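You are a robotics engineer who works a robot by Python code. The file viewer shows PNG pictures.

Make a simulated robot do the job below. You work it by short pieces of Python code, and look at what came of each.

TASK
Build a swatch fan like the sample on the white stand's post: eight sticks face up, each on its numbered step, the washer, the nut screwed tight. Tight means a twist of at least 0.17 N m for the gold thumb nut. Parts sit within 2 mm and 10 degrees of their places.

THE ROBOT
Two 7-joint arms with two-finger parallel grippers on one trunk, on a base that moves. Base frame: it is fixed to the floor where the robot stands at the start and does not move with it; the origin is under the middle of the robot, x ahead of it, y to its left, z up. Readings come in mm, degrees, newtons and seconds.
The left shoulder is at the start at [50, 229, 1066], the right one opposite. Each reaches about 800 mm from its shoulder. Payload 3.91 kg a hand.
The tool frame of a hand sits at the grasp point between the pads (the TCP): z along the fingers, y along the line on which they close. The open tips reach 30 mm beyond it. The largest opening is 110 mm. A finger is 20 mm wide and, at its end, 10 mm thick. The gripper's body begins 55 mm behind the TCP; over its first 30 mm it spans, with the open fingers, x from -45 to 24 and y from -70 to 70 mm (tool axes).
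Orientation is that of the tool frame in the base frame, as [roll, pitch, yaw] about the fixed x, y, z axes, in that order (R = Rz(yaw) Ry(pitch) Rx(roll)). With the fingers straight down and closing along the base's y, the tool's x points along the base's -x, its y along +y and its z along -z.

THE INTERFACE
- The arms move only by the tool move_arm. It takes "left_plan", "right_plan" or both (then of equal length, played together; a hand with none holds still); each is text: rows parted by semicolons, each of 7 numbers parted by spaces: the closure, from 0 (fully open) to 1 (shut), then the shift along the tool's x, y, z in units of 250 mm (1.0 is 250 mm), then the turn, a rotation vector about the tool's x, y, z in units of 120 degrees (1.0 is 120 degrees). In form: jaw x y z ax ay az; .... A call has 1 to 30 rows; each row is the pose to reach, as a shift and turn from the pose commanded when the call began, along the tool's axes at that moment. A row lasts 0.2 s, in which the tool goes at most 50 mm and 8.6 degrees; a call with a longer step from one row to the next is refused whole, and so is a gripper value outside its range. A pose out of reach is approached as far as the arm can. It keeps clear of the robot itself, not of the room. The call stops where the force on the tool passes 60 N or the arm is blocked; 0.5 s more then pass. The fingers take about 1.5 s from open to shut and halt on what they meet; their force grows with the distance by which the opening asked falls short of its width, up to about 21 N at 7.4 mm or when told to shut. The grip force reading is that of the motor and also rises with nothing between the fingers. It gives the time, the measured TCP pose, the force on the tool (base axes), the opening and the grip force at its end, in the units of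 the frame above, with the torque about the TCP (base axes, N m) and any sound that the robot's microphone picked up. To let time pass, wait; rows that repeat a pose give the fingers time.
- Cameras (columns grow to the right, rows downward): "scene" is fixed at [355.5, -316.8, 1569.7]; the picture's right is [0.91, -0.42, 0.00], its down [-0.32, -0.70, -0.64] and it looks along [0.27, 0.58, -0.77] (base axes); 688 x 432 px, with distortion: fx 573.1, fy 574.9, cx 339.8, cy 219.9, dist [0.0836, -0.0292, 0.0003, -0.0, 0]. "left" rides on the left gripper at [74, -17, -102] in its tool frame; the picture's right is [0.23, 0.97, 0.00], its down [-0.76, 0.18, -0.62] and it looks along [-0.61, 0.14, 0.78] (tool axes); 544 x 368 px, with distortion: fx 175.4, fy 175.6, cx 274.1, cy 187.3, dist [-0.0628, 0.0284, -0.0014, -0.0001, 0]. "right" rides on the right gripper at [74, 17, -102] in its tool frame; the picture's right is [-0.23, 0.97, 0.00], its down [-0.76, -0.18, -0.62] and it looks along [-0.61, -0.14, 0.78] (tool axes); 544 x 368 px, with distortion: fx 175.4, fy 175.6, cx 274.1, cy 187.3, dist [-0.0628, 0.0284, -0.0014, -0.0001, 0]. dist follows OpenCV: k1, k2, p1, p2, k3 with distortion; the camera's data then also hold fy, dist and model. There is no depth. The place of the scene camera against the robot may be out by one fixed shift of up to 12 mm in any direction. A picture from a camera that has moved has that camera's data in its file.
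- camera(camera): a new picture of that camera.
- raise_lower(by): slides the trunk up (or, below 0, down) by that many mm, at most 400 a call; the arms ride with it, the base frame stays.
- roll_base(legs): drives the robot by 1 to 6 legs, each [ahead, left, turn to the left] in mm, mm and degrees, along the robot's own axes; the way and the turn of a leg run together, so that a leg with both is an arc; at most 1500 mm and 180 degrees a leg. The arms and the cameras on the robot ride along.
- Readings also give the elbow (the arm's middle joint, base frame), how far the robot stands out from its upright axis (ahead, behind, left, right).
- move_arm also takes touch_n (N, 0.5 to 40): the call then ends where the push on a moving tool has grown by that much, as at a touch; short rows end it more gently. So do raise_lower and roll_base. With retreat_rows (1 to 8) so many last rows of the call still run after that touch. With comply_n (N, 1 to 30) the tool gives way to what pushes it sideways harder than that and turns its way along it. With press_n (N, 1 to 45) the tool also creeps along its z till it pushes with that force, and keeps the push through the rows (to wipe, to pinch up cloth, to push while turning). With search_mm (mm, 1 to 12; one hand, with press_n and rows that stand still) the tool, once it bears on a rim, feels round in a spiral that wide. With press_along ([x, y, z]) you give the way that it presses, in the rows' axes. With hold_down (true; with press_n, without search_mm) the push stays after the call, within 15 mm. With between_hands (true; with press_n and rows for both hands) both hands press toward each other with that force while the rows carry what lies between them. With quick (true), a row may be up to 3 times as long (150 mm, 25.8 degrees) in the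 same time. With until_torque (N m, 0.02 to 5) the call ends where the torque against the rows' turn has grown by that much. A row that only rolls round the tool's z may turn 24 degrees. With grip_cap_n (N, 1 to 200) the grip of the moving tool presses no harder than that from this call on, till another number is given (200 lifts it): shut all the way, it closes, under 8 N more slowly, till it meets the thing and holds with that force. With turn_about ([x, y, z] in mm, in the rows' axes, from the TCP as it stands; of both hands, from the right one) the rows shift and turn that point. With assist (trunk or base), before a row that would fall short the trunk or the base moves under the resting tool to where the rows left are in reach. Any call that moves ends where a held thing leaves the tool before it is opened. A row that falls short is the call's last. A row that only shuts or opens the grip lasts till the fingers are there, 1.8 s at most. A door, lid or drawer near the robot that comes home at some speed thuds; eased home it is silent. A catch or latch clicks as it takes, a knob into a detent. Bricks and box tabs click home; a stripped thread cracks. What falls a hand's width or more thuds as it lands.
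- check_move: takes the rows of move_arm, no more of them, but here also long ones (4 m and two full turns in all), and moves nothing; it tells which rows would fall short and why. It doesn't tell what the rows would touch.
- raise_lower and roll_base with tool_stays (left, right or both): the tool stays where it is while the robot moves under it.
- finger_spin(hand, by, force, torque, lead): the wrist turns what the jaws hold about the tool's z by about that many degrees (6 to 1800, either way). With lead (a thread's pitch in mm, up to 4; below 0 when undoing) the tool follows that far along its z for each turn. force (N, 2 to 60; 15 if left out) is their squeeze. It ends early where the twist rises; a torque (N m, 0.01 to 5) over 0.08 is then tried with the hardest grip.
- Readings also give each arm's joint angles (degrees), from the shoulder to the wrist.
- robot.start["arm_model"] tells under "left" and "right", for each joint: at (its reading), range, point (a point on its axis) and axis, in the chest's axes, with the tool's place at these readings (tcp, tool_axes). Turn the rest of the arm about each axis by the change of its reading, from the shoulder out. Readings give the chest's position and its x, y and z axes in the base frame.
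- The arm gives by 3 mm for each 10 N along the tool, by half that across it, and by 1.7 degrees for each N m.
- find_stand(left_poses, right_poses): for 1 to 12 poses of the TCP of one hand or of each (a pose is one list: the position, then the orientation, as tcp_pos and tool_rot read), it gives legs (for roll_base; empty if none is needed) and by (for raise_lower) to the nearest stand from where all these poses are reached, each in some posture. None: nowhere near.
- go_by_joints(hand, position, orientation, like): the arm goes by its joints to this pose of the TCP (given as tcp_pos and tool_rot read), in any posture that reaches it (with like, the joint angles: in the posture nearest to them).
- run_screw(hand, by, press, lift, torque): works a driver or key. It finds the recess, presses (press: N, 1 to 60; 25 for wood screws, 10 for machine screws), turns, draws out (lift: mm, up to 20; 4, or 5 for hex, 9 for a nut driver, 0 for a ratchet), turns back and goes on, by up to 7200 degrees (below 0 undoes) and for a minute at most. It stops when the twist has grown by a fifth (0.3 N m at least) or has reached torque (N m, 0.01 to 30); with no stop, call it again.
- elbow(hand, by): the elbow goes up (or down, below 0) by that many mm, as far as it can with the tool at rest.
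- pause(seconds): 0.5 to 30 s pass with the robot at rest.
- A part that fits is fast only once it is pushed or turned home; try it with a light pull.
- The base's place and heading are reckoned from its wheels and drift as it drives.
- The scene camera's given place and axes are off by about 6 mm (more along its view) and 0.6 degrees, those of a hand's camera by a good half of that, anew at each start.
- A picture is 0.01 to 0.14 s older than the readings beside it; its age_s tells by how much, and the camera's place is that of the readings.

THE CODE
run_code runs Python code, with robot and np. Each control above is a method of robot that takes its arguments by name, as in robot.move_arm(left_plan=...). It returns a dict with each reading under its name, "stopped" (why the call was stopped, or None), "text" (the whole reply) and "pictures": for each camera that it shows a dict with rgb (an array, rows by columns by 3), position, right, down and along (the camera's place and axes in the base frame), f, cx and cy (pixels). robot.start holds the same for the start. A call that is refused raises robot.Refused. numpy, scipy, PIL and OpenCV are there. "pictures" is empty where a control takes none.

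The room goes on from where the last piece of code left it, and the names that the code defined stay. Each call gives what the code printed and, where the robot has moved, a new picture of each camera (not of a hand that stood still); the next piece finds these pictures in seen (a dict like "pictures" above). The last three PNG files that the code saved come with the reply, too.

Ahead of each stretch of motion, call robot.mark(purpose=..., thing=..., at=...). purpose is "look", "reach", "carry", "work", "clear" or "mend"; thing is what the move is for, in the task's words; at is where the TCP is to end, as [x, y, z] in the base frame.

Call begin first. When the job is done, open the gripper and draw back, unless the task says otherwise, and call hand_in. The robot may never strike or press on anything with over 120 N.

Request:
begin()

```text
The code runs in /workdir/runs/start0.
t: 0.0
left_tcp_pos: [378.0, 175.0, 1053.4]
left_tool_rot: [180.0, 0.1, -179.9]
left_wrist_force: [-0.2, -0.2, -0.7]
left_torque: [0.02, -0.01, 0.0]
left_finger_gap: 110.3
left_grip_force: 0.0
left_joint angles: [107.1, 45.3, -76.3, 111.5, -68.3, 108.9, -108.7]
left_elbow: [269.5, 434.5, 1137.7]
right_tcp_pos: [385.9, -156.3, 997.3]
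right_tool_rot: [-180.0, 0.0, -180.0]
right_wrist_force: [1.5, 0.1, 0.8]
right_torque: [-0.02, -0.01, 0.04]
right_finger_gap: 110.0
right_grip_force: 0.1
right_joint angles: [85.8, 39.7, -61.1, 114.3, -81.7, 115.2, -104.4]
right_elbow: [300.5, -413.2, 1056.3]
trunk travel left (down, up): [-286.0, 217.0]
robot x, y, heading: [-1.3, 2.1, 0.1]
stands out: [431.0, 295.0, 500.0, 483.0]
chest position: [-0.9, 0.2, 1065.3]
chest axes: [[1.0, 0.0, 0.0], [0.0, 1.0, 0.0], [0.0, 0.0, 1.0]]
at 0 s; pictures: scene, right, left
```

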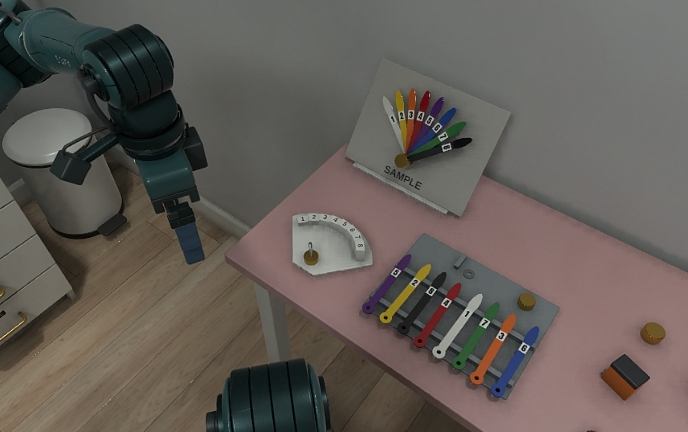

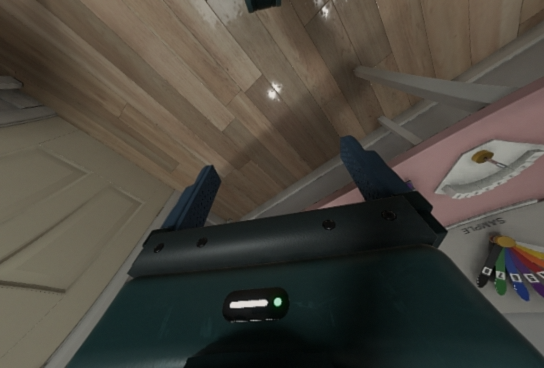

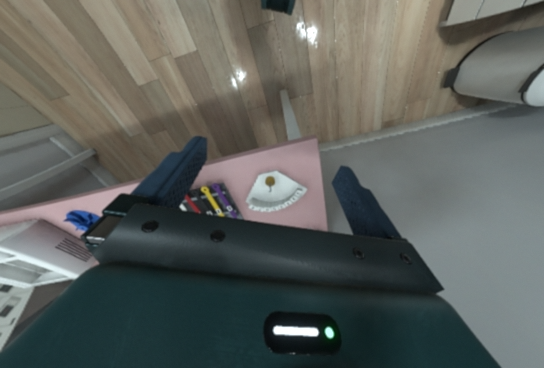

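```python
import cv2, json
from PIL import Image
S=robot.start
print(S.keys())
for k,v in S['pictures'].items():
    print(k,{a:(b if a!='rgb' else b.shape) for a,b in v.items()})
print(S['arm_model'])
def crop(rgb,box,s,name):
    x0,y0,x1,y1=box
    im=cv2.resize(np.ascontiguousarray(rgb[y0:y1,x0:x1]),None,fx=s,fy=s,interpolation=cv2.INTER_CUBIC)
    Image.fromarray(im).save(name)
sc=S['pictures']['scene']['rgb']
crop(sc,(275,195,395,295),9,'a.png')
crop(sc,(350,220,580,410),5,'b.png')
crop(sc,(340,50,520,220),6,'c.png')
print([m for m in dir(robot) if not m.startswith('_')])
```

```text
dict_keys(['stopped', 'text', 't', 'left_tcp_pos', 'left_tool_rot', 'left_wrist_force', 'left_torque', 'left_finger_gap', 'left_grip_force', 'left_joint angles', 'left_elbow', 'right_tcp_pos', 'right_tool_rot', 'right_wrist_force', 'right_torque', 'right_finger_gap', 'right_grip_force', 'right_joint angles', 'right_elbow', 'trunk travel left (down, up)', 'robot x, y, heading', 'stands out', 'chest position', 'chest axes', 'pictures', 'arm_model'])
scene {'position': array([ 355.5, -316.8, 1569.7]), 'right': array([ 0.9082, -0.4184,  0.    ]), 'down': array([-0.3223, -0.6996, -0.6378]), 'along': array([ 0.2669,  0.5792, -0.7702]), 'f': 573.1, 'cx': 339.8, 'cy': 219.9, 'fy': 574.9, 'dist': array([ 0.0836, -0.0292,  0.0003, -0.    ,  0.    ]), 'model': 'radial', 'age_s': 0.123, 'rgb': (432, 688, 3)}
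right {'position': array([ 312.3, -139.7, 1099.4]), 'right': array([2.271e-01, 9.738e-01, 1.000e-04]), 'down': array([ 0.7613, -0.1776,  0.6235]), 'along': array([ 0.6072, -0.1416, -0.7818]), 'f': 175.4, 'cx': 274.1, 'cy': 187.3, 'fy': 175.6, 'dist': array([-0.0628,  0.0284, -0.0014, -0.0001,  0.    ]), 'model': 'radial', 'age_s': 0.103, 'rgb': (368, 544, 3)}
left {'position': array([ 304.2,  159.1, 1153.4]), 'right': array([-2.291e-01,  9.734e-01,  7.000e-04]), 'down': array([0.7605, 0.1785, 0.6243]), 'along': array([ 0.6076,  0.1435, -0.7812]), 'f': 175.4, 'cx': 274.1, 'cy': 187.3, 'fy': 175.6, 'dist': array([-0.0628,  0.0284, -0.0014, -0.0001,  0.    ]), 'model': 'radial', 'age_s': 0.101, 'rgb': (368, 544, 3)}
{'left': {'at': [107.13, 45.32, -76.34, 111.49, -68.34, 108.85, -108.66], 'range': [[-66.0, 170.0], [-23.0, 147.0], [-147.0, 147.0], [2.0, 144.0], [-164.0, 164.0], [-115.0, 115.0], [-172.0, 172.0]], 'point': [[50.0, 164.6, 0.0], [50.0, 229.0, 0.0], [112.5, 295.1, 19.3], [270.1, 435.8, 72.8], [316.1, 357.9, 110.8], [378.0, 175.1, 176.8], [378.0, 175.1, 121.8]], 'axis': [[0.0, -1.0, 0.0], [-0.2946, 0.0, 0.9556], [-0.6719, -0.711, -0.2071], [0.4467, -0.166, -0.8791], [-0.3035, 0.8962, -0.3235], [0.9471, 0.321, 0.0008], [-0.0009, 0.0001, 1.0]], 'slides': [False, False, False, False, False, False, False], 'tcp': [378.2, 175.1, -13.2], 'tool_axes': [[-1.0, -0.0012, -0.0009], [-0.0012, 1.0, -0.0001], [0.0009, -0.0001, -1.0]]}, 'right': {'at': [85.79, 39.7, -61.09, 114.32, -81.72, 115.16, -104.36], 'range': [[-66.0, 170.0], [-23.0, 147.0], [-147.0, 147.0], [2.0, 144.0], [-164.0, 164.0], [-115.0, 115.0], [-172.0, 172.0]], 'point': [[50.0, -164.6, 0.0], [50.0, -229.0, 0.0], [121.4, -288.4, -5.2], [299.7, -413.5, -8.7], [340.2, -335.5, 34.8], [386.0, -156.6, 121.5], [386.0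, -156.6, 66.5]], 'axis': [[0.0, -1.0, 0.0], [-0.0733, 0.0, -0.9973], [0.7673, -0.6388, -0.0564], [-0.2437, -0.3719, 0.8957], [0.2245, 0.8768, 0.4252], [-0.9687, 0.248, 0.0001], [-0.0001, 0.0, -1.0]], 'slides': [False, False, False, False, False, False, False], 'tcp': [386.0, -156.6, -68.5], 'tool_axes': [[-1.0, 0.0001, 0.0001], [0.0001, 1.0, 0.0], [-0.0001, 0.0, -1.0]]}}
['Refused', 'start']
at 0 s; pictures: a.png, b.png, c.png
```

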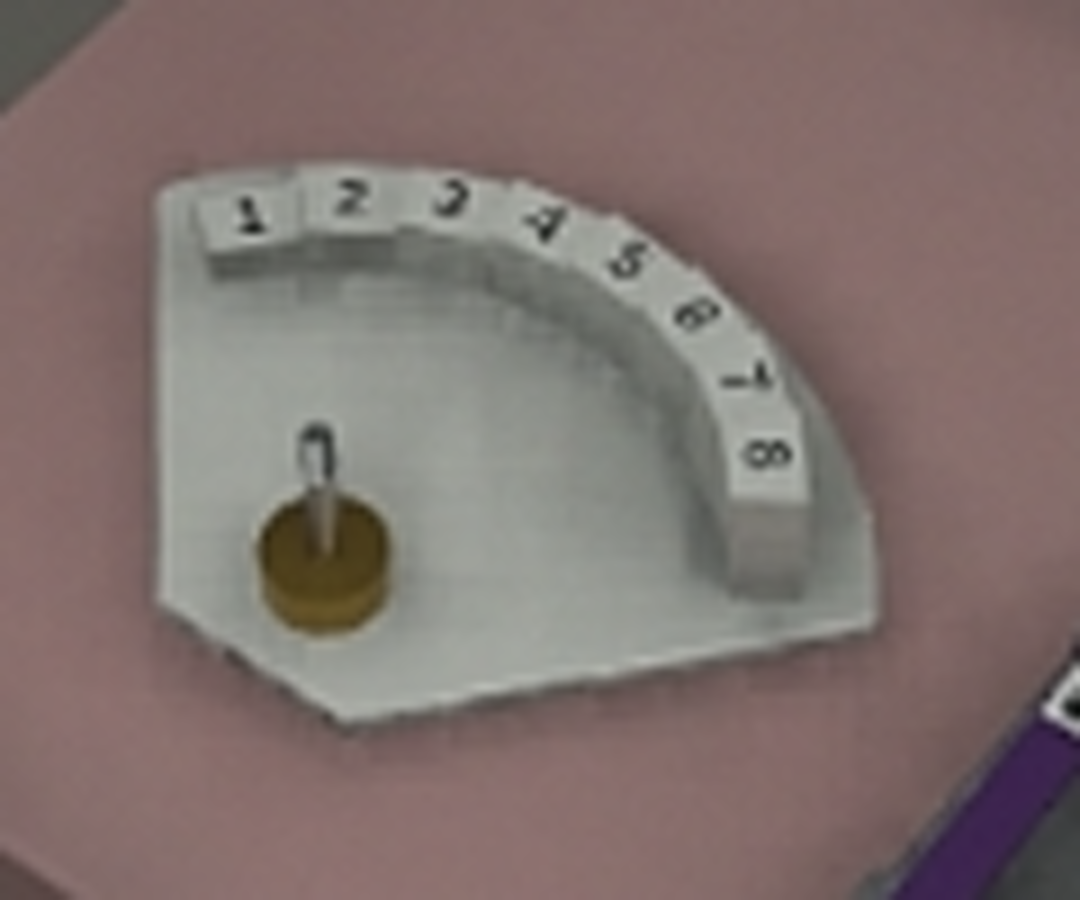

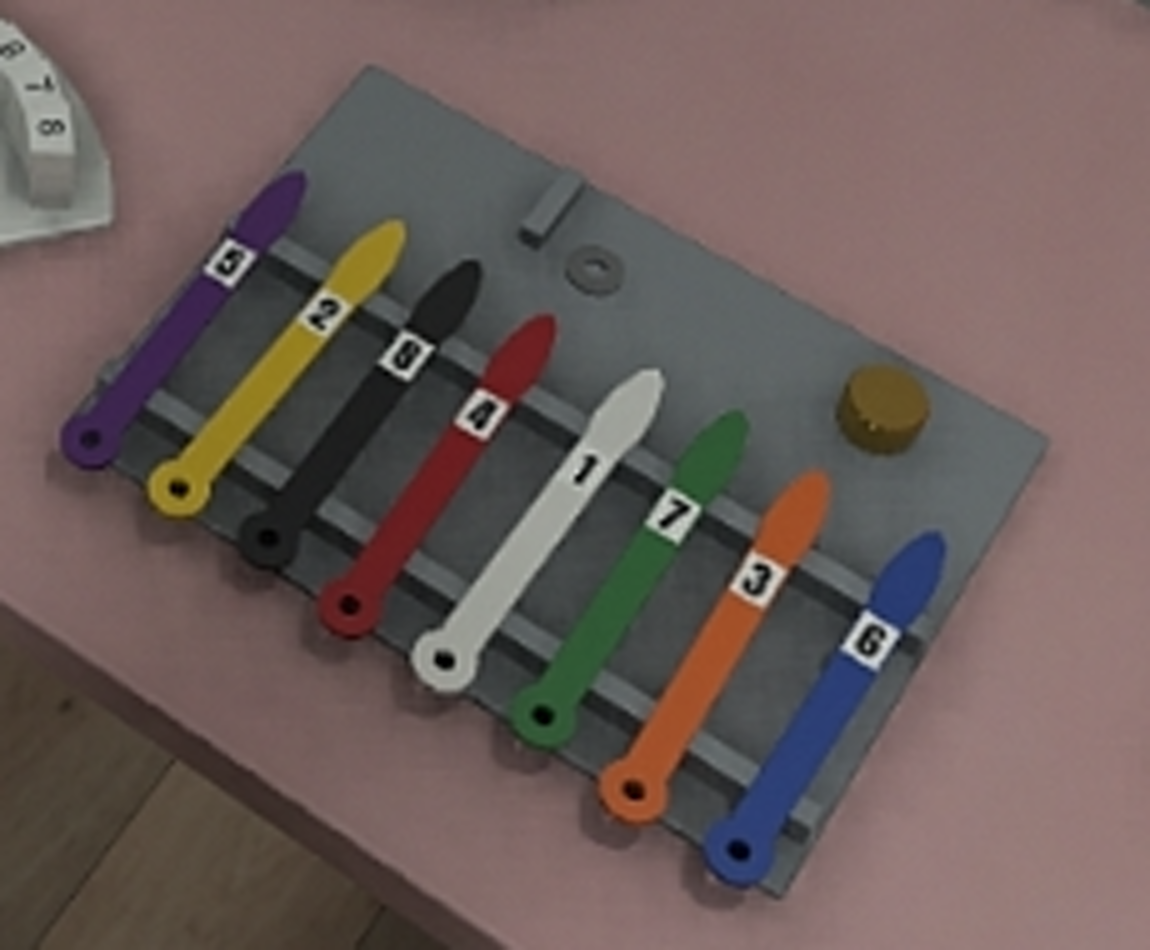

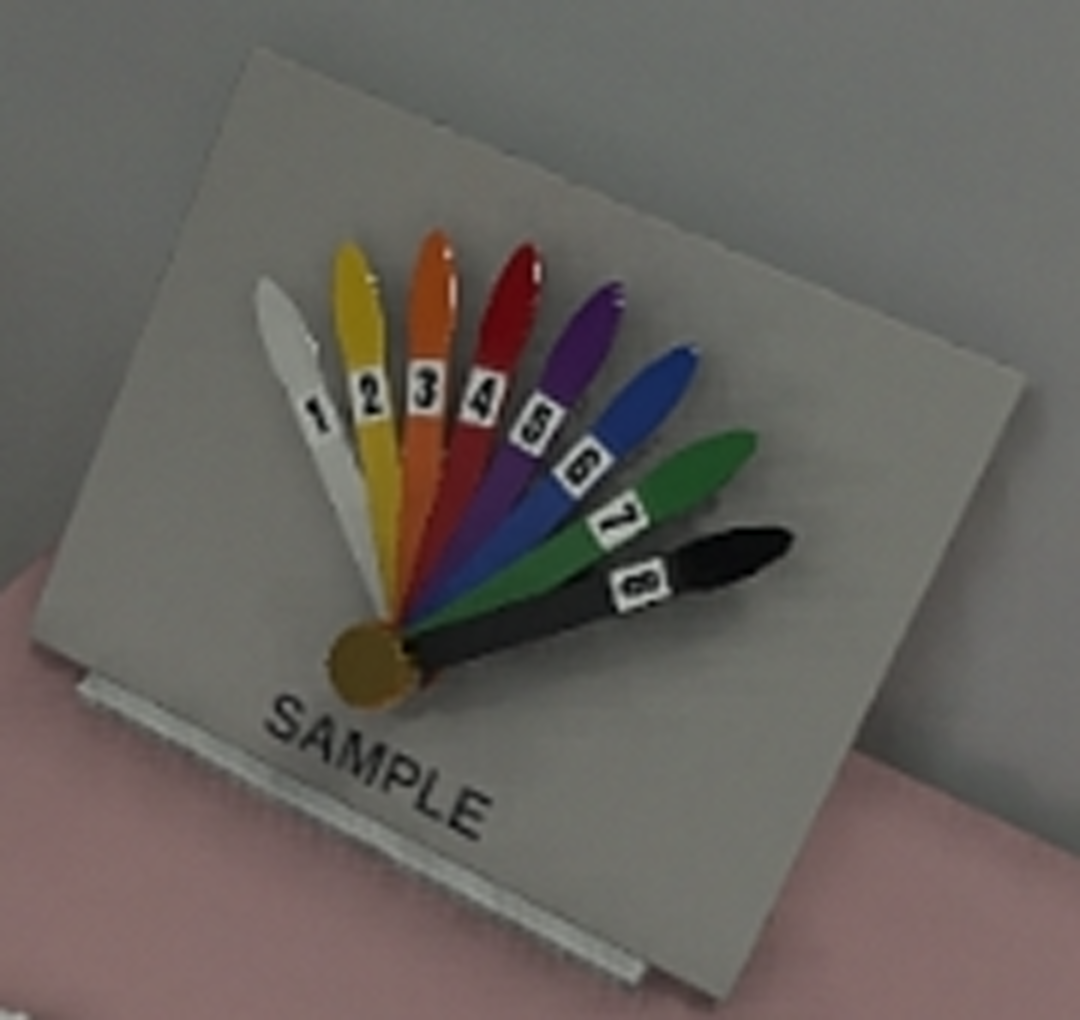

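```python
from scipy.spatial.transform import Rotation as Rot
def K(c): return np.array([[c['f'],0,c['cx']],[0,c['fy'],c['cy']],[0,0,1.]])
def Rc(c):
    M=np.array([c['right'],c['down'],c['along']],float); u,s,vt=np.linalg.svd(M); return u@vt
def ray(c,uv):
    p=cv2.undistortPointsIter(np.array([[uv]],float),K(c),np.array(c['dist'],float),None,None,(3,100,1e-10))[0,0]
    d=Rc(c).T@np.array([p[0],p[1],1]); return np.array(c['position'],float),d/np.linalg.norm(d)
def onz(c,uv,z):
    o,d=ray(c,uv); return o+d*(z-o[2])/d[2]
def proj(c,P):
    P=np.atleast_2d(np.array(P,float)); Q=(Rc(c)@(P-c['position']).T).T
    return cv2.projectPoints(Q,np.zeros(3),np.zeros(3),K(c),np.array(c['dist'],float))[0][:,0]
def tri(obs):
    A=np.zeros((3,3));b=np.zeros(3);rs=[]
    for c,uv in obs:
        o,d=ray(c,uv);M=np.eye(3)-np.outer(d,d);A+=M;b+=M@o;rs.append((o,M))
    p=np.linalg.solve(A,b); return p,[round(np.linalg.norm(M@(p-o)),2) for o,M in rs]
P0=S['pictures']
crop(P0['left']['rgb'],(170,125,340,235),7,'a.png')
crop(P0['right']['rgb'],(394,100,544,320),5,'b.png')
a=robot.camera(camera='scene'); print(a.keys(), a['text'])
b=robot.camera(camera='scene')
print(np.abs(a['pictures']['scene']['rgb'].astype(float)-b['pictures']['scene']['rgb']).mean())
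crop(sc,(0,0,688,432),2,'c.png')
```

```text
dict_keys(['stopped', 'text', 'taken', 'pictures']) taken
0.8208710163652024
at 0 s; pictures: a.png, b.png, c.png
```

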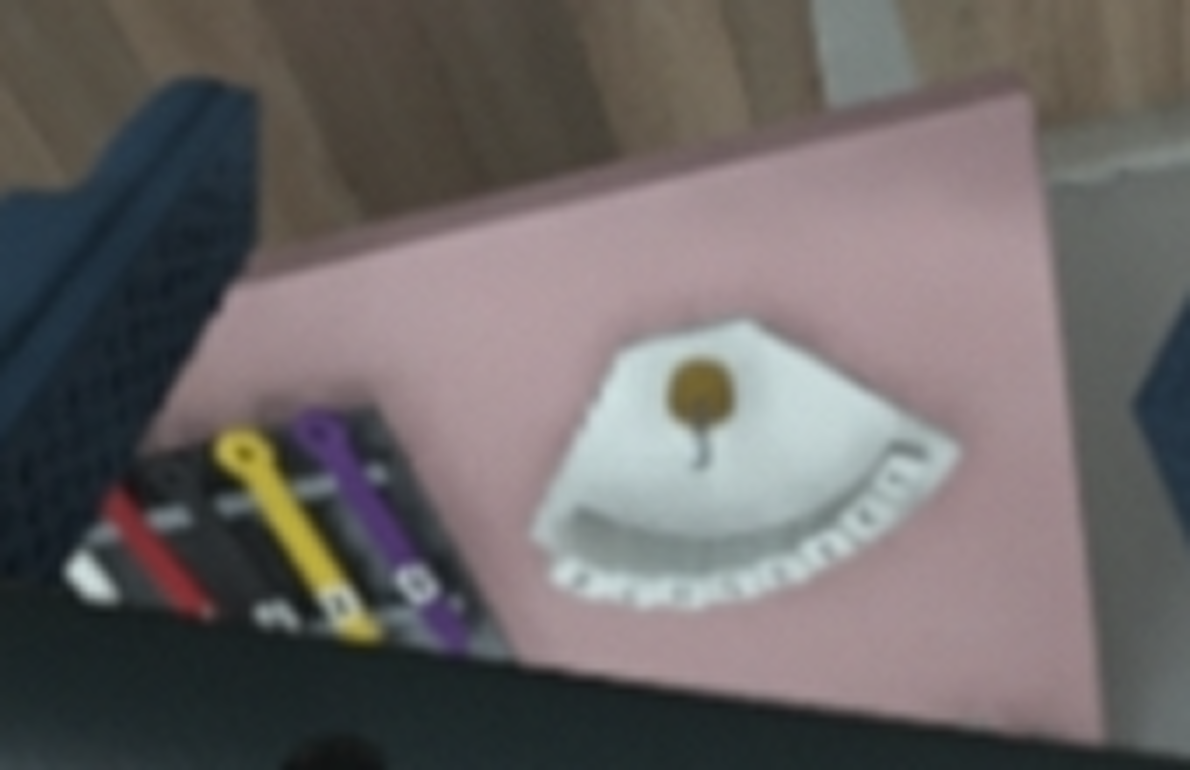

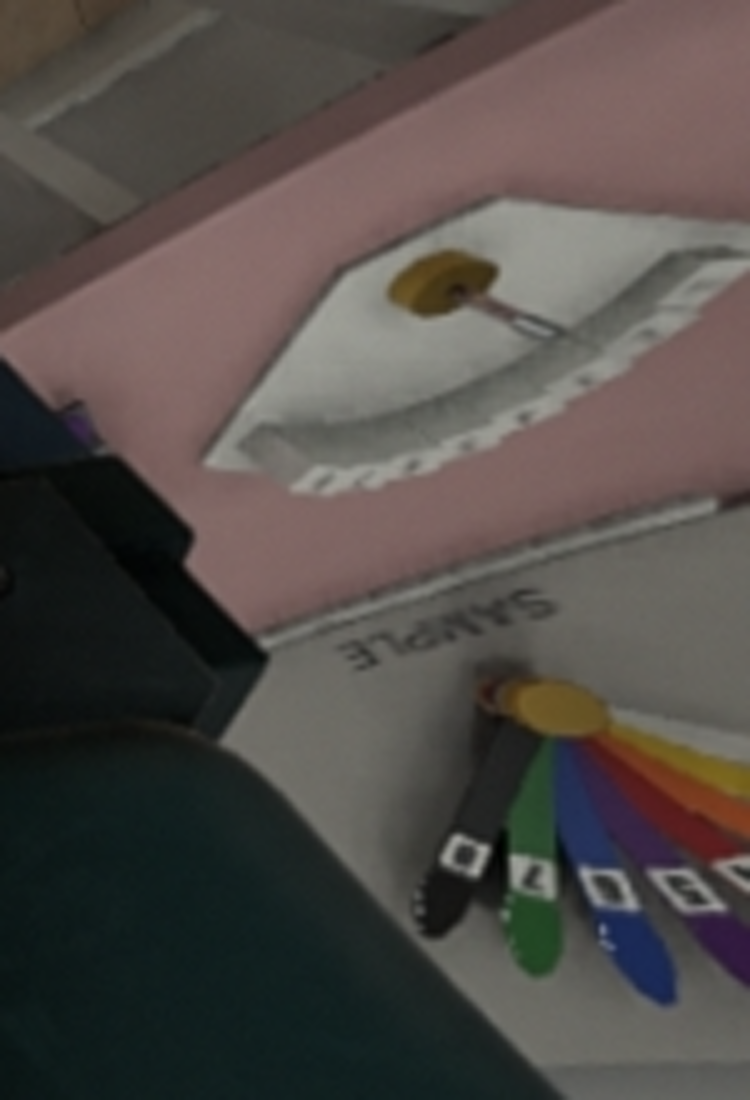

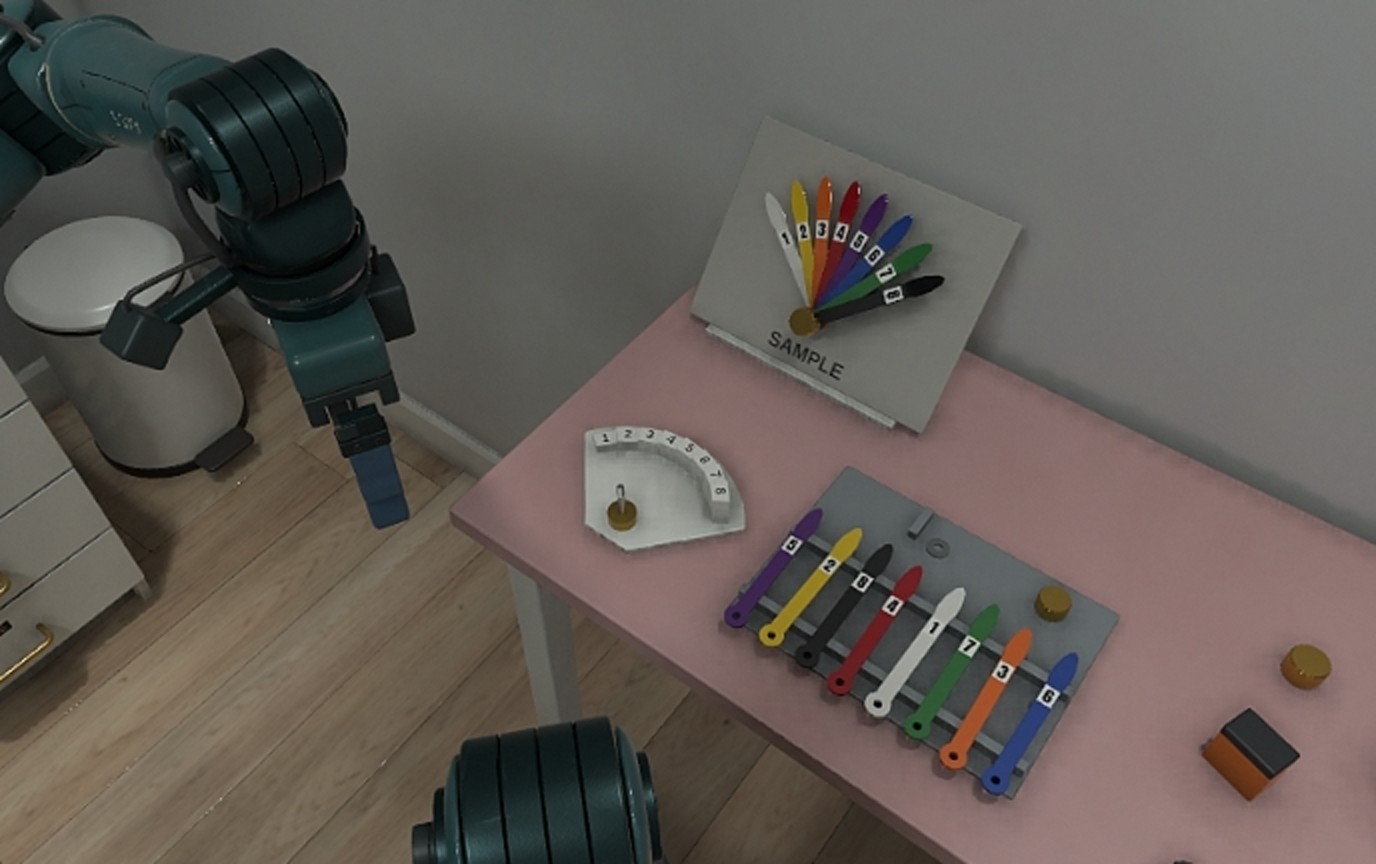

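```python
def uv(box,s,p): return (box[0]+(p[0]+.5)/s-.5, box[1]+(p[1]+.5)/s-.5)
cs,cl,cr=P0['scene'],P0['left'],P0['right']
A=lambda p:(cs,uv((275,195),9,p)); L=lambda p:(cl,uv((170,125),7,p)); R_=lambda p:(cr,uv((394,100),5,p)); B=lambda p:(cs,uv((350,220),5,p))
np.set_printoptions(precision=2,suppress=True)
print('c1',tri([A((160,600)),L((748,318)),R_((500,198))]))
print('c2',tri([A((342,722)),L((620,352)),R_((340,272))]))
print('c3',tri([A((876,622)),L((531,533)),R_((203,463))]))
print('c4',tri([A((160,190)),L((962,450))]))
print('postbase',tri([A((324,550)),L((701,400)),R_((457,292))]))
print('posttop',tri([A((316,430)),L((700,465)),R_((562,335))]))
print('table corner',tri([(cs,(225.5,256)),L((1030,92))]))
print('yellow hole',tri([B((179,488)),L((238,453))]))
print('purple hole',tri([B((90,439)),L((318,430))]))
print('yellow num',tri([B((323,314)),L((340,605))]))
print('purple num',tri([B((230,263)),L((415,584))]))
```

```text
c1 (array([517.94, 212.48, 808.69]), [np.float64(5.65), np.float64(4.02), np.float64(3.17)])
c2 (array([538.  , 173.13, 810.04]), [np.float64(6.25), np.float64(5.45), np.float64(2.7)])
c3 (array([632.32, 155.  , 807.96]), [np.float64(4.81), np.float64(3.79), np.float64(1.9)])
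c4 (array([549.75, 298.69, 814.52]), [np.float64(4.34), np.float64(4.34)])
postbase (array([545.88, 202.34, 821.48]), [np.float64(5.83), np.float64(4.1), np.float64(3.52)])
posttop (array([546.11, 203.3 , 854.06]), [np.float64(5.04), np.float64(4.1), np.float64(2.62)])
table corner (array([423.51, 278.5 , 796.59]), [np.float64(6.04), np.float64(6.04)])
yellow hole (array([601.65,  50.86, 822.89]), [np.float64(4.71), np.float64(4.71)])
purple hole (array([585.71,  77.71, 821.48]), [np.float64(4.95), np.float64(4.95)])
yellow num (array([671.11,  87.74, 822.17]), [np.float64(5.17), np.float64(5.17)])
purple num (array([653.2 , 115.82, 822.42]), [np.float64(4.44), np.float64(4.44)])
at 0 s; pictures: none, as the robot has not moved
```

```python
def ortho(c,z,ctr,half,res,name=None,ang=0,grid=50):
    # picture up = heading ang, picture right = to its right
    n=int(2*half/res); a=np.radians(ang); f=np.array([np.cos(a),np.sin(a)]); r=np.array([np.sin(a),-np.cos(a)])
    jj,ii=np.meshgrid(np.arange(n),np.arange(n))
    XY=np.array(ctr)[None,None,:2]+((jj-n/2)*res)[...,None]*r+((n/2-ii)*res)[...,None]*f
    P=np.concatenate([XY,np.full((n,n,1),z)],2).reshape(-1,3)
    Q=(P-c['position'])@Rc(c).T; x=Q[:,0]/Q[:,2];y=Q[:,1]/Q[:,2];k1,k2,p1,p2,k3=c['dist'];r2=x*x+y*y;g=1+k1*r2+k2*r2*r2
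    u=c['f']*(x*g+2*p1*x*y+p2*(r2+2*x*x))+c['cx'];v=c['fy']*(y*g+p1*(r2+2*y*y)+2*p2*x*y)+c['cy']
    u[Q[:,2]<=0]=-99
    im=cv2.remap(c['rgb'],u.reshape(n,n).astype('f'),v.reshape(n,n).astype('f'),cv2.INTER_CUBIC)
    if grid:
        im=im.copy()
        for k in np.arange(-int(half/grid),int(half/grid)+1):
            q=int(round(n/2+k*grid/res))
            ov=im.copy();cv2.line(ov,(q,0),(q,n),(0,255,255),1);cv2.line(ov,(0,q),(n,q),(0,255,255),1);im=cv2.addWeighted(ov,.3,im,.7,0)
            cv2.putText(im,'%g'%(-k*grid),(q+2,12),0,.4,(255,255,0));cv2.putText(im,'%g'%(-k*grid),(2,q-2),0,.4,(255,255,0))
    if name: Image.fromarray(im).save(name)
    return im
ortho(cs,805,(600,0),500,1,'a.png',grid=100);
ortho(cl,805,(600,0),1000,2,'b.png',grid=200);
for n,p in dict(corner=(225.5,256),edge=(490,431),back=(346,144),back2=(687,271),tr1=(424,233),tr2=(559.5,307),tr3=(506,398.5)).items(): print(n,onz(cs,p,805))
```

```text
corner [418.02 267.14 805.  ]
edge [ 649.5  -149.95  805.  ]
back [711.23 426.51 805.  ]
back2 [1073.73  -65.12  805.  ]
tr1 [738.23 172.35 805.  ]
tr2 [852.34 -37.34 805.  ]
tr3 [ 694.39 -122.56  805.  ]
at 0 s; pictures: a.png, b.png
```

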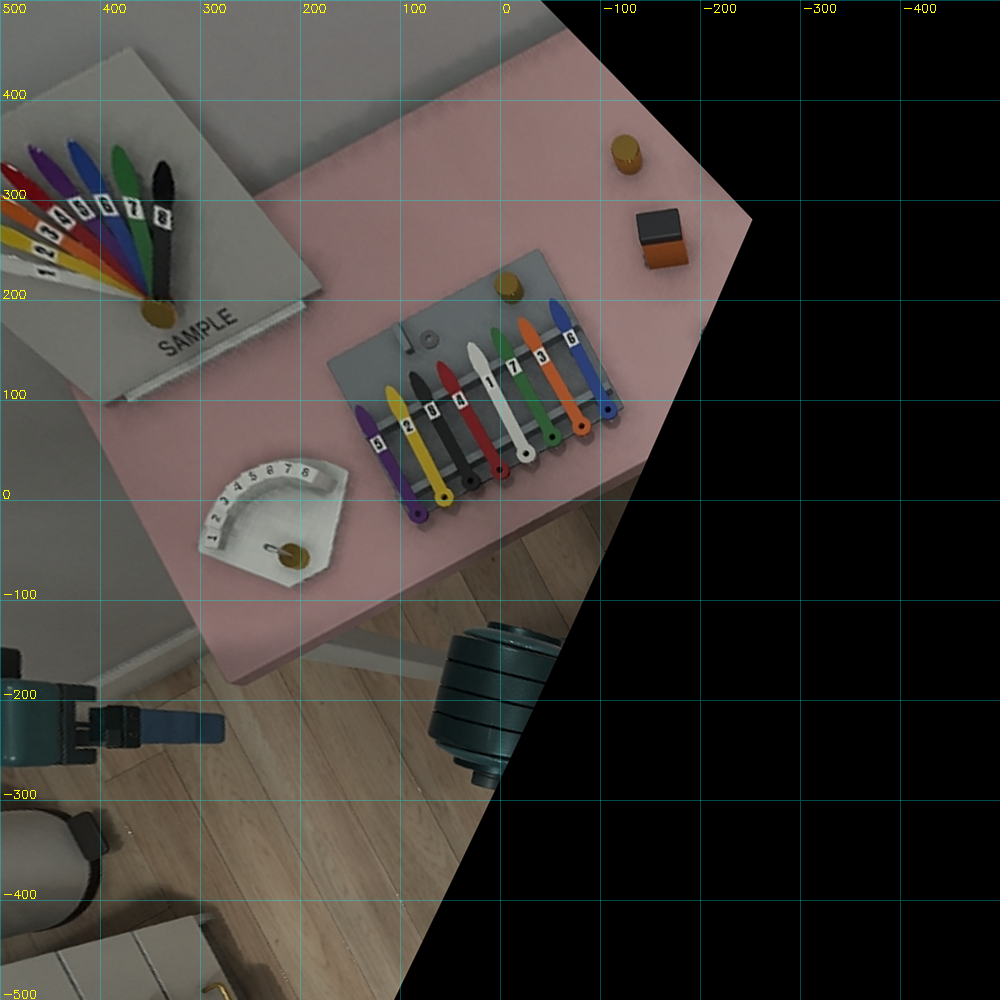

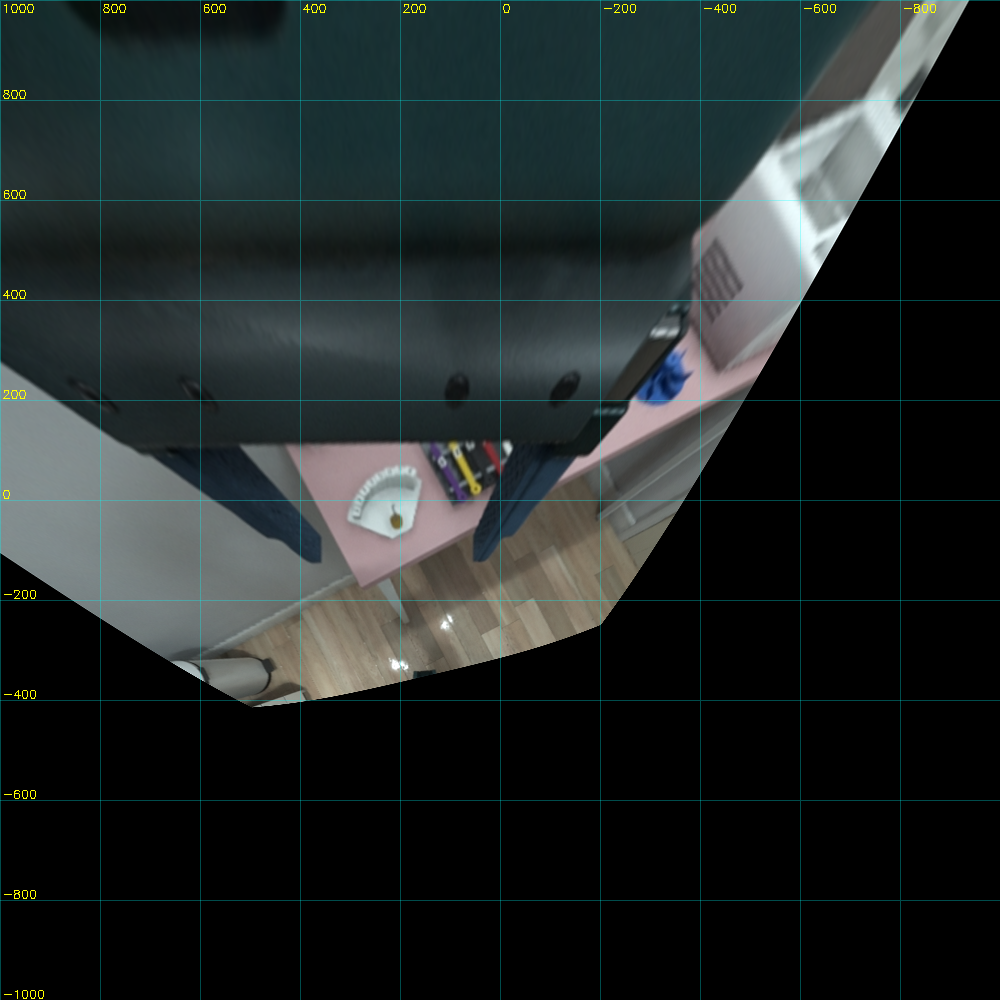

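```python
def avg(cam,n=8):
    ps=[robot.camera(camera=cam)['pictures'][cam] for i in range(n)]
    c=dict(ps[-1]); c['flt']=np.mean([p['rgb'].astype(np.float32) for p in ps],0); c['rgb']=np.clip(c['flt']+.5,0,255).astype(np.uint8); return c
cs=avg('scene',12); cl0=avg('left',8); cr0=avg('right',8)
def crop2(c,box,s,name,g=1.5):
    x0,y0,x1,y1=box
    im=cv2.resize(np.ascontiguousarray(c.get('flt',c['rgb'].astype('f'))[y0:y1,x0:x1]),None,fx=s,fy=s,interpolation=cv2.INTER_LANCZOS4)
    im=np.clip(im*g,0,255).astype(np.uint8)
    if name: Image.fromarray(im).save(name)
    return im
crop2(cs,(440,245,550,325),11,'a.png',1.8)
c2=dict(cs);c2['rgb']=np.clip(cs['flt']*1.4,0,255).astype(np.uint8)
ortho(c2,822,(700,20),150,.27,'b.png',ang=28.7,grid=20)
ortho(c2,822,(570,220),100,.2,'c.png',ang=28.7,grid=20);
```

```text
at 0 s; pictures: a.png, b.png, c.png
```

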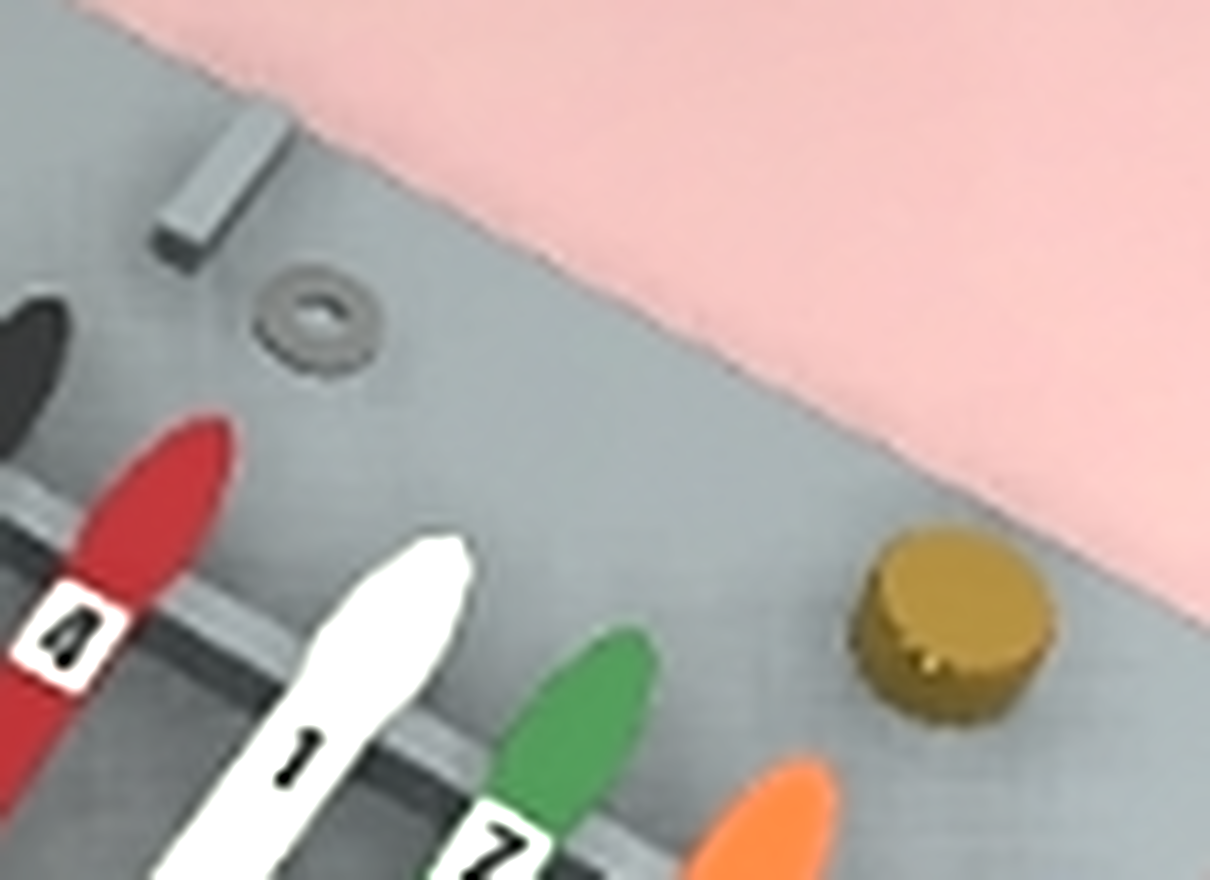

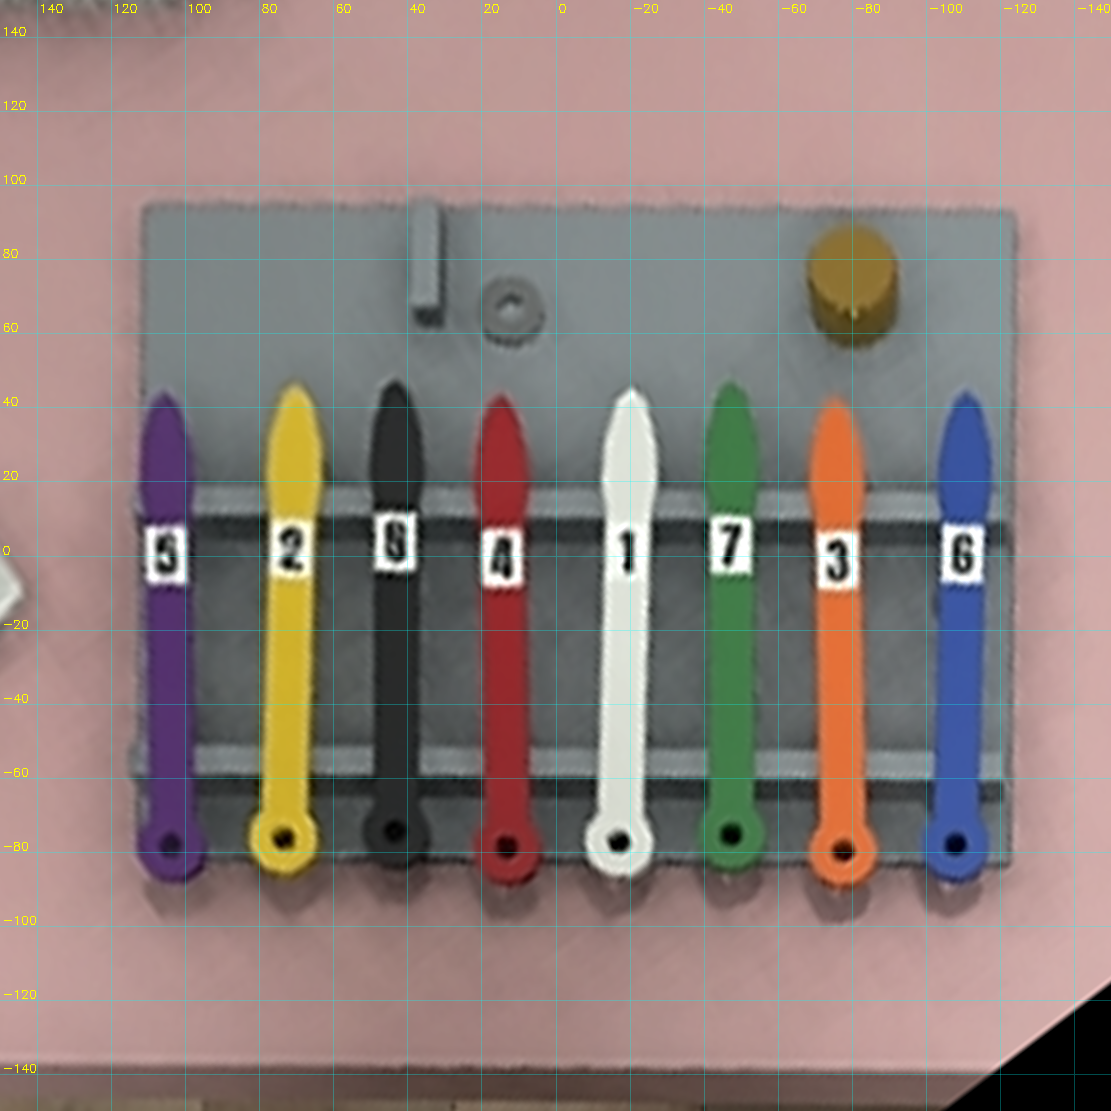

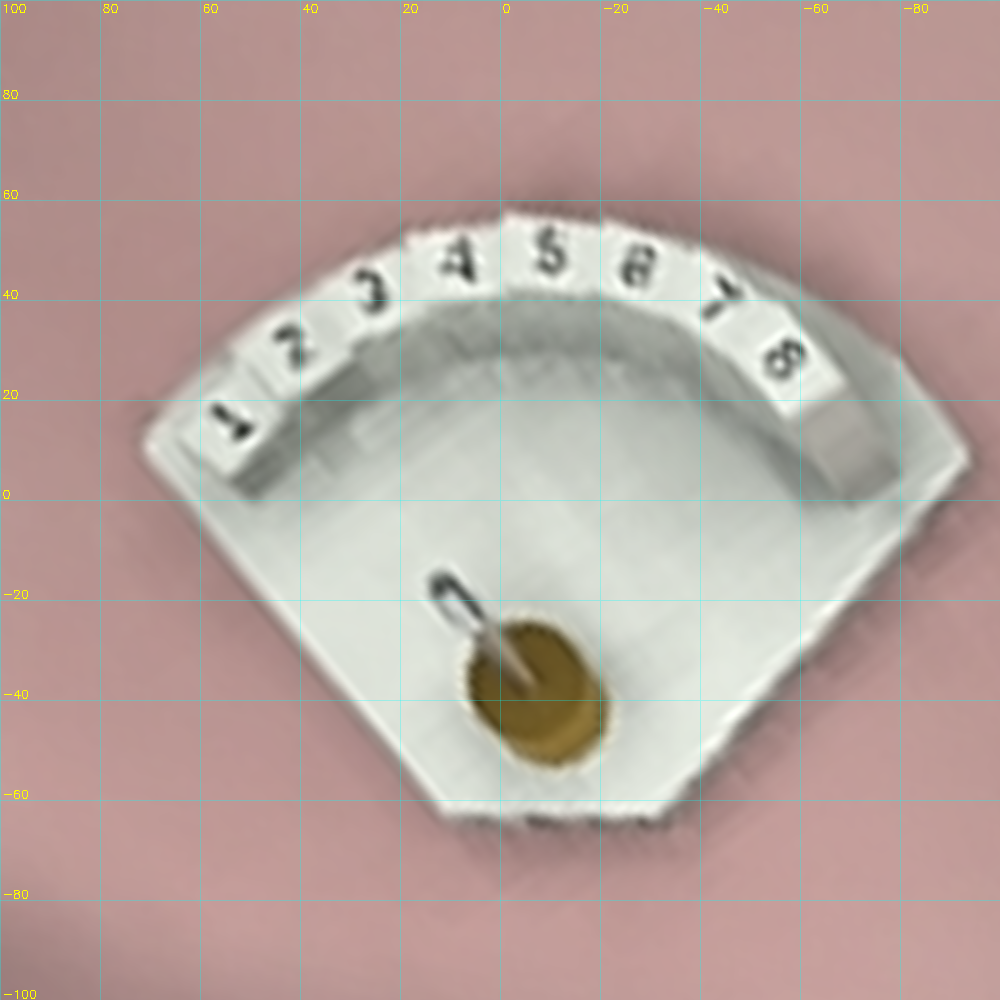

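```python
print(onz(cs,(72,297),0), onz(cs,(0,365),0), onz(cs,(110,235),0))
print(onz(cl,(445,25),0), onz(cl,(278,12),50), onz(cr,(265,10),50), onz(cl,(284,90),0))
print(cl0['position'],cr0['position'])
H0=28.7
def W(u,v,z): a=np.radians(H0); return np.array([u*np.cos(a)-v*np.sin(a),u*np.sin(a)+v*np.cos(a),z])
def pose(u,v,z,h): return [*map(float,W(u,v,z)),180,0,float((H0+h+360)%360-180)]
ps=[pose(590,-427,850,0),pose(590,-213,850,0),pose(690,-398,840,-20),pose(609,-51,850,46),pose(609,-51,910,46),pose(609,-117,870,-46),pose(576,-84,900,0),pose(590,-427,910,0)]
print(robot.find_stand(right_poses=ps)['text'])
```

```text
[  1.56 931.31   0.  ] [-213.27  782.32    0.  ] [ 153.66 1133.37   -0.  ]
[ 23.93 953.6    0.  ] [164.2 145.3  50. ] [ 167.34 -146.08   50.  ] [474.02 259.91   0.  ]
[ 304.2  159.1 1153.4] [ 312.3 -139.7 1099.4]
legs: [[150.0, 75.0, 0.0], [0.0, 0.0, 30.0]]
by: 0.0
at 0 s; pictures: scene
```

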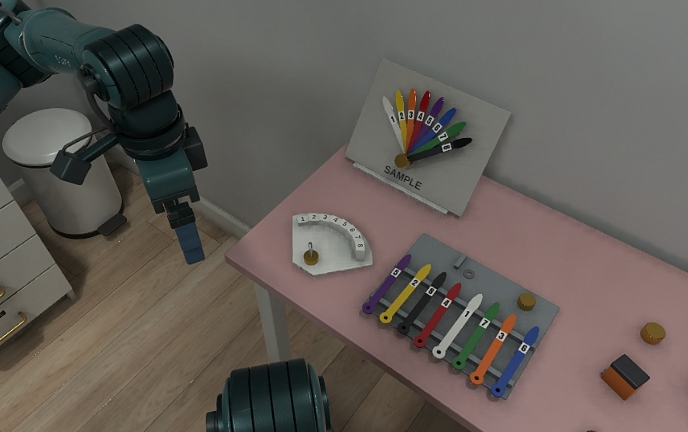

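```python
robot.mark(purpose='reach',thing='stick 1 (drive up to the table)',at=[545,106,997])
r=robot.roll_base(legs=[[138,-47,37]])
print(r['text']); last=r
print({k:v['position'] for k,v in r['pictures'].items()})
```

```text
t: 2.2
left_tcp_pos: [333.5, 369.5, 1052.4]
left_tool_rot: [-180.0, 0.1, -142.2]
left_wrist_force: [-0.1, 0.4, -0.1]
left_torque: [0.01, -0.01, 0.01]
left_finger_gap: 110.3
left_grip_force: 0.1
left_joint angles: [107.1, 45.3, -76.3, 111.5, -68.3, 108.8, -108.7]
left_elbow: [87.5, 510.2, 1139.3]
right_tcp_pos: [542.4, 112.8, 997.2]
right_tool_rot: [-180.0, 0.0, -142.3]
right_wrist_force: [0.7, -0.2, 0.3]
right_torque: [0.02, 0.01, 0.01]
right_finger_gap: 110.0
right_grip_force: 0.0
right_joint angles: [85.8, 39.7, -61.1, 114.3, -81.7, 115.2, -104.4]
right_elbow: [631.3, -142.6, 1058.5]
trunk travel left (down, up): [-286.0, 217.0]
robot x, y, heading: [139.8, 2.7, 37.7]
stands out: [431.0, 295.0, 500.0, 483.0]
chest position: [141.8, 1.2, 1065.8]
chest axes: [[0.7915, 0.6112, 0.0003], [-0.6112, 0.7915, 0.0001], [-0.0001, -0.0003, 1.0]]
{}
at 2 s; pictures: scene, right, left
```

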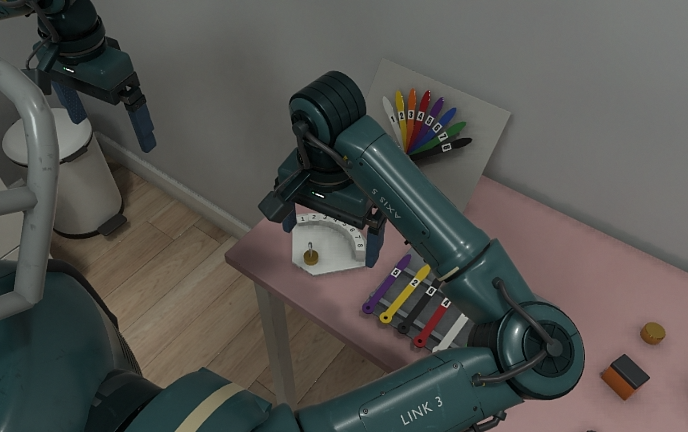

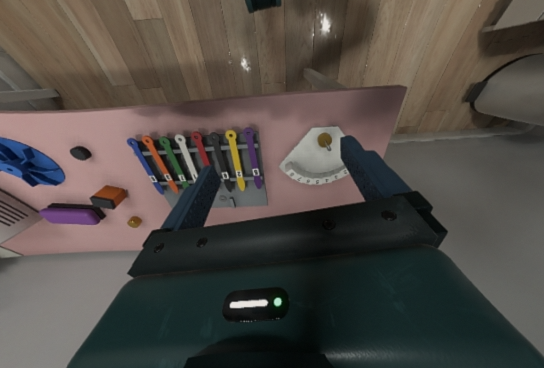

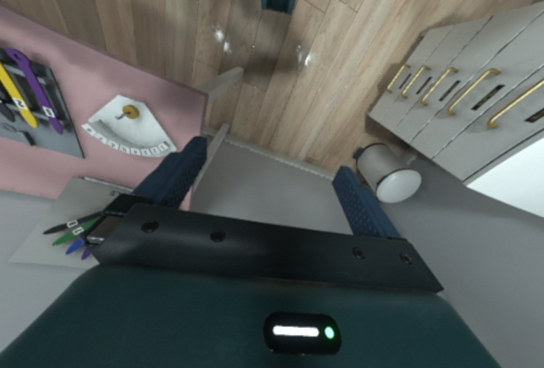

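```python
cr1=avg('right',8); cl1=avg('left',8); cs1=avg('scene',6)
print(cr1['position'],cl1['position'])
def TR(r,h='right'): return np.array(r[h+'_tcp_pos'],float),Rot.from_euler('xyz',r[h+'_tool_rot'],degrees=True).as_matrix()
for c,rr,h in ((cr0,S,'right'),(cr1,r,'right'),(cl0,S,'left'),(cl1,r,'left')):
    p,Rm=TR(rr,h); print(h,Rm.T@(c['position']-p), (Rc(c)@Rm).round(4).tolist())
r1=r
crop2(cr1,(115,110,355,220),5,'a.png',1.4)
crop2(cl1,(0,35,220,185),5,'b.png',1.2);
```

```text
[ 472.5   80.7 1098.9] [ 284.8  310.8 1154. ]
right [  73.6   16.6 -102.1] [[-0.2271, 0.9739, -0.0001], [-0.7614, -0.1776, -0.6235], [-0.6072, -0.1416, 0.7818]]
right [  74.94   17.35 -101.7 ] [[-0.2285, 0.9735, 0.0004], [-0.7612, -0.1784, -0.6235], [-0.6069, -0.1428, 0.7818]]
left [  73.65  -15.77 -100.13] [[0.2274, 0.9738, -0.0011], [-0.7619, 0.1772, -0.623], [-0.6065, 0.1425, 0.7822]]
left [  74.28  -16.53 -101.73] [[0.2252, 0.9743, -0.0013], [-0.7624, 0.1754, -0.6229], [-0.6066, 0.1413, 0.7823]]
at 2 s; pictures: a.png, b.png
```

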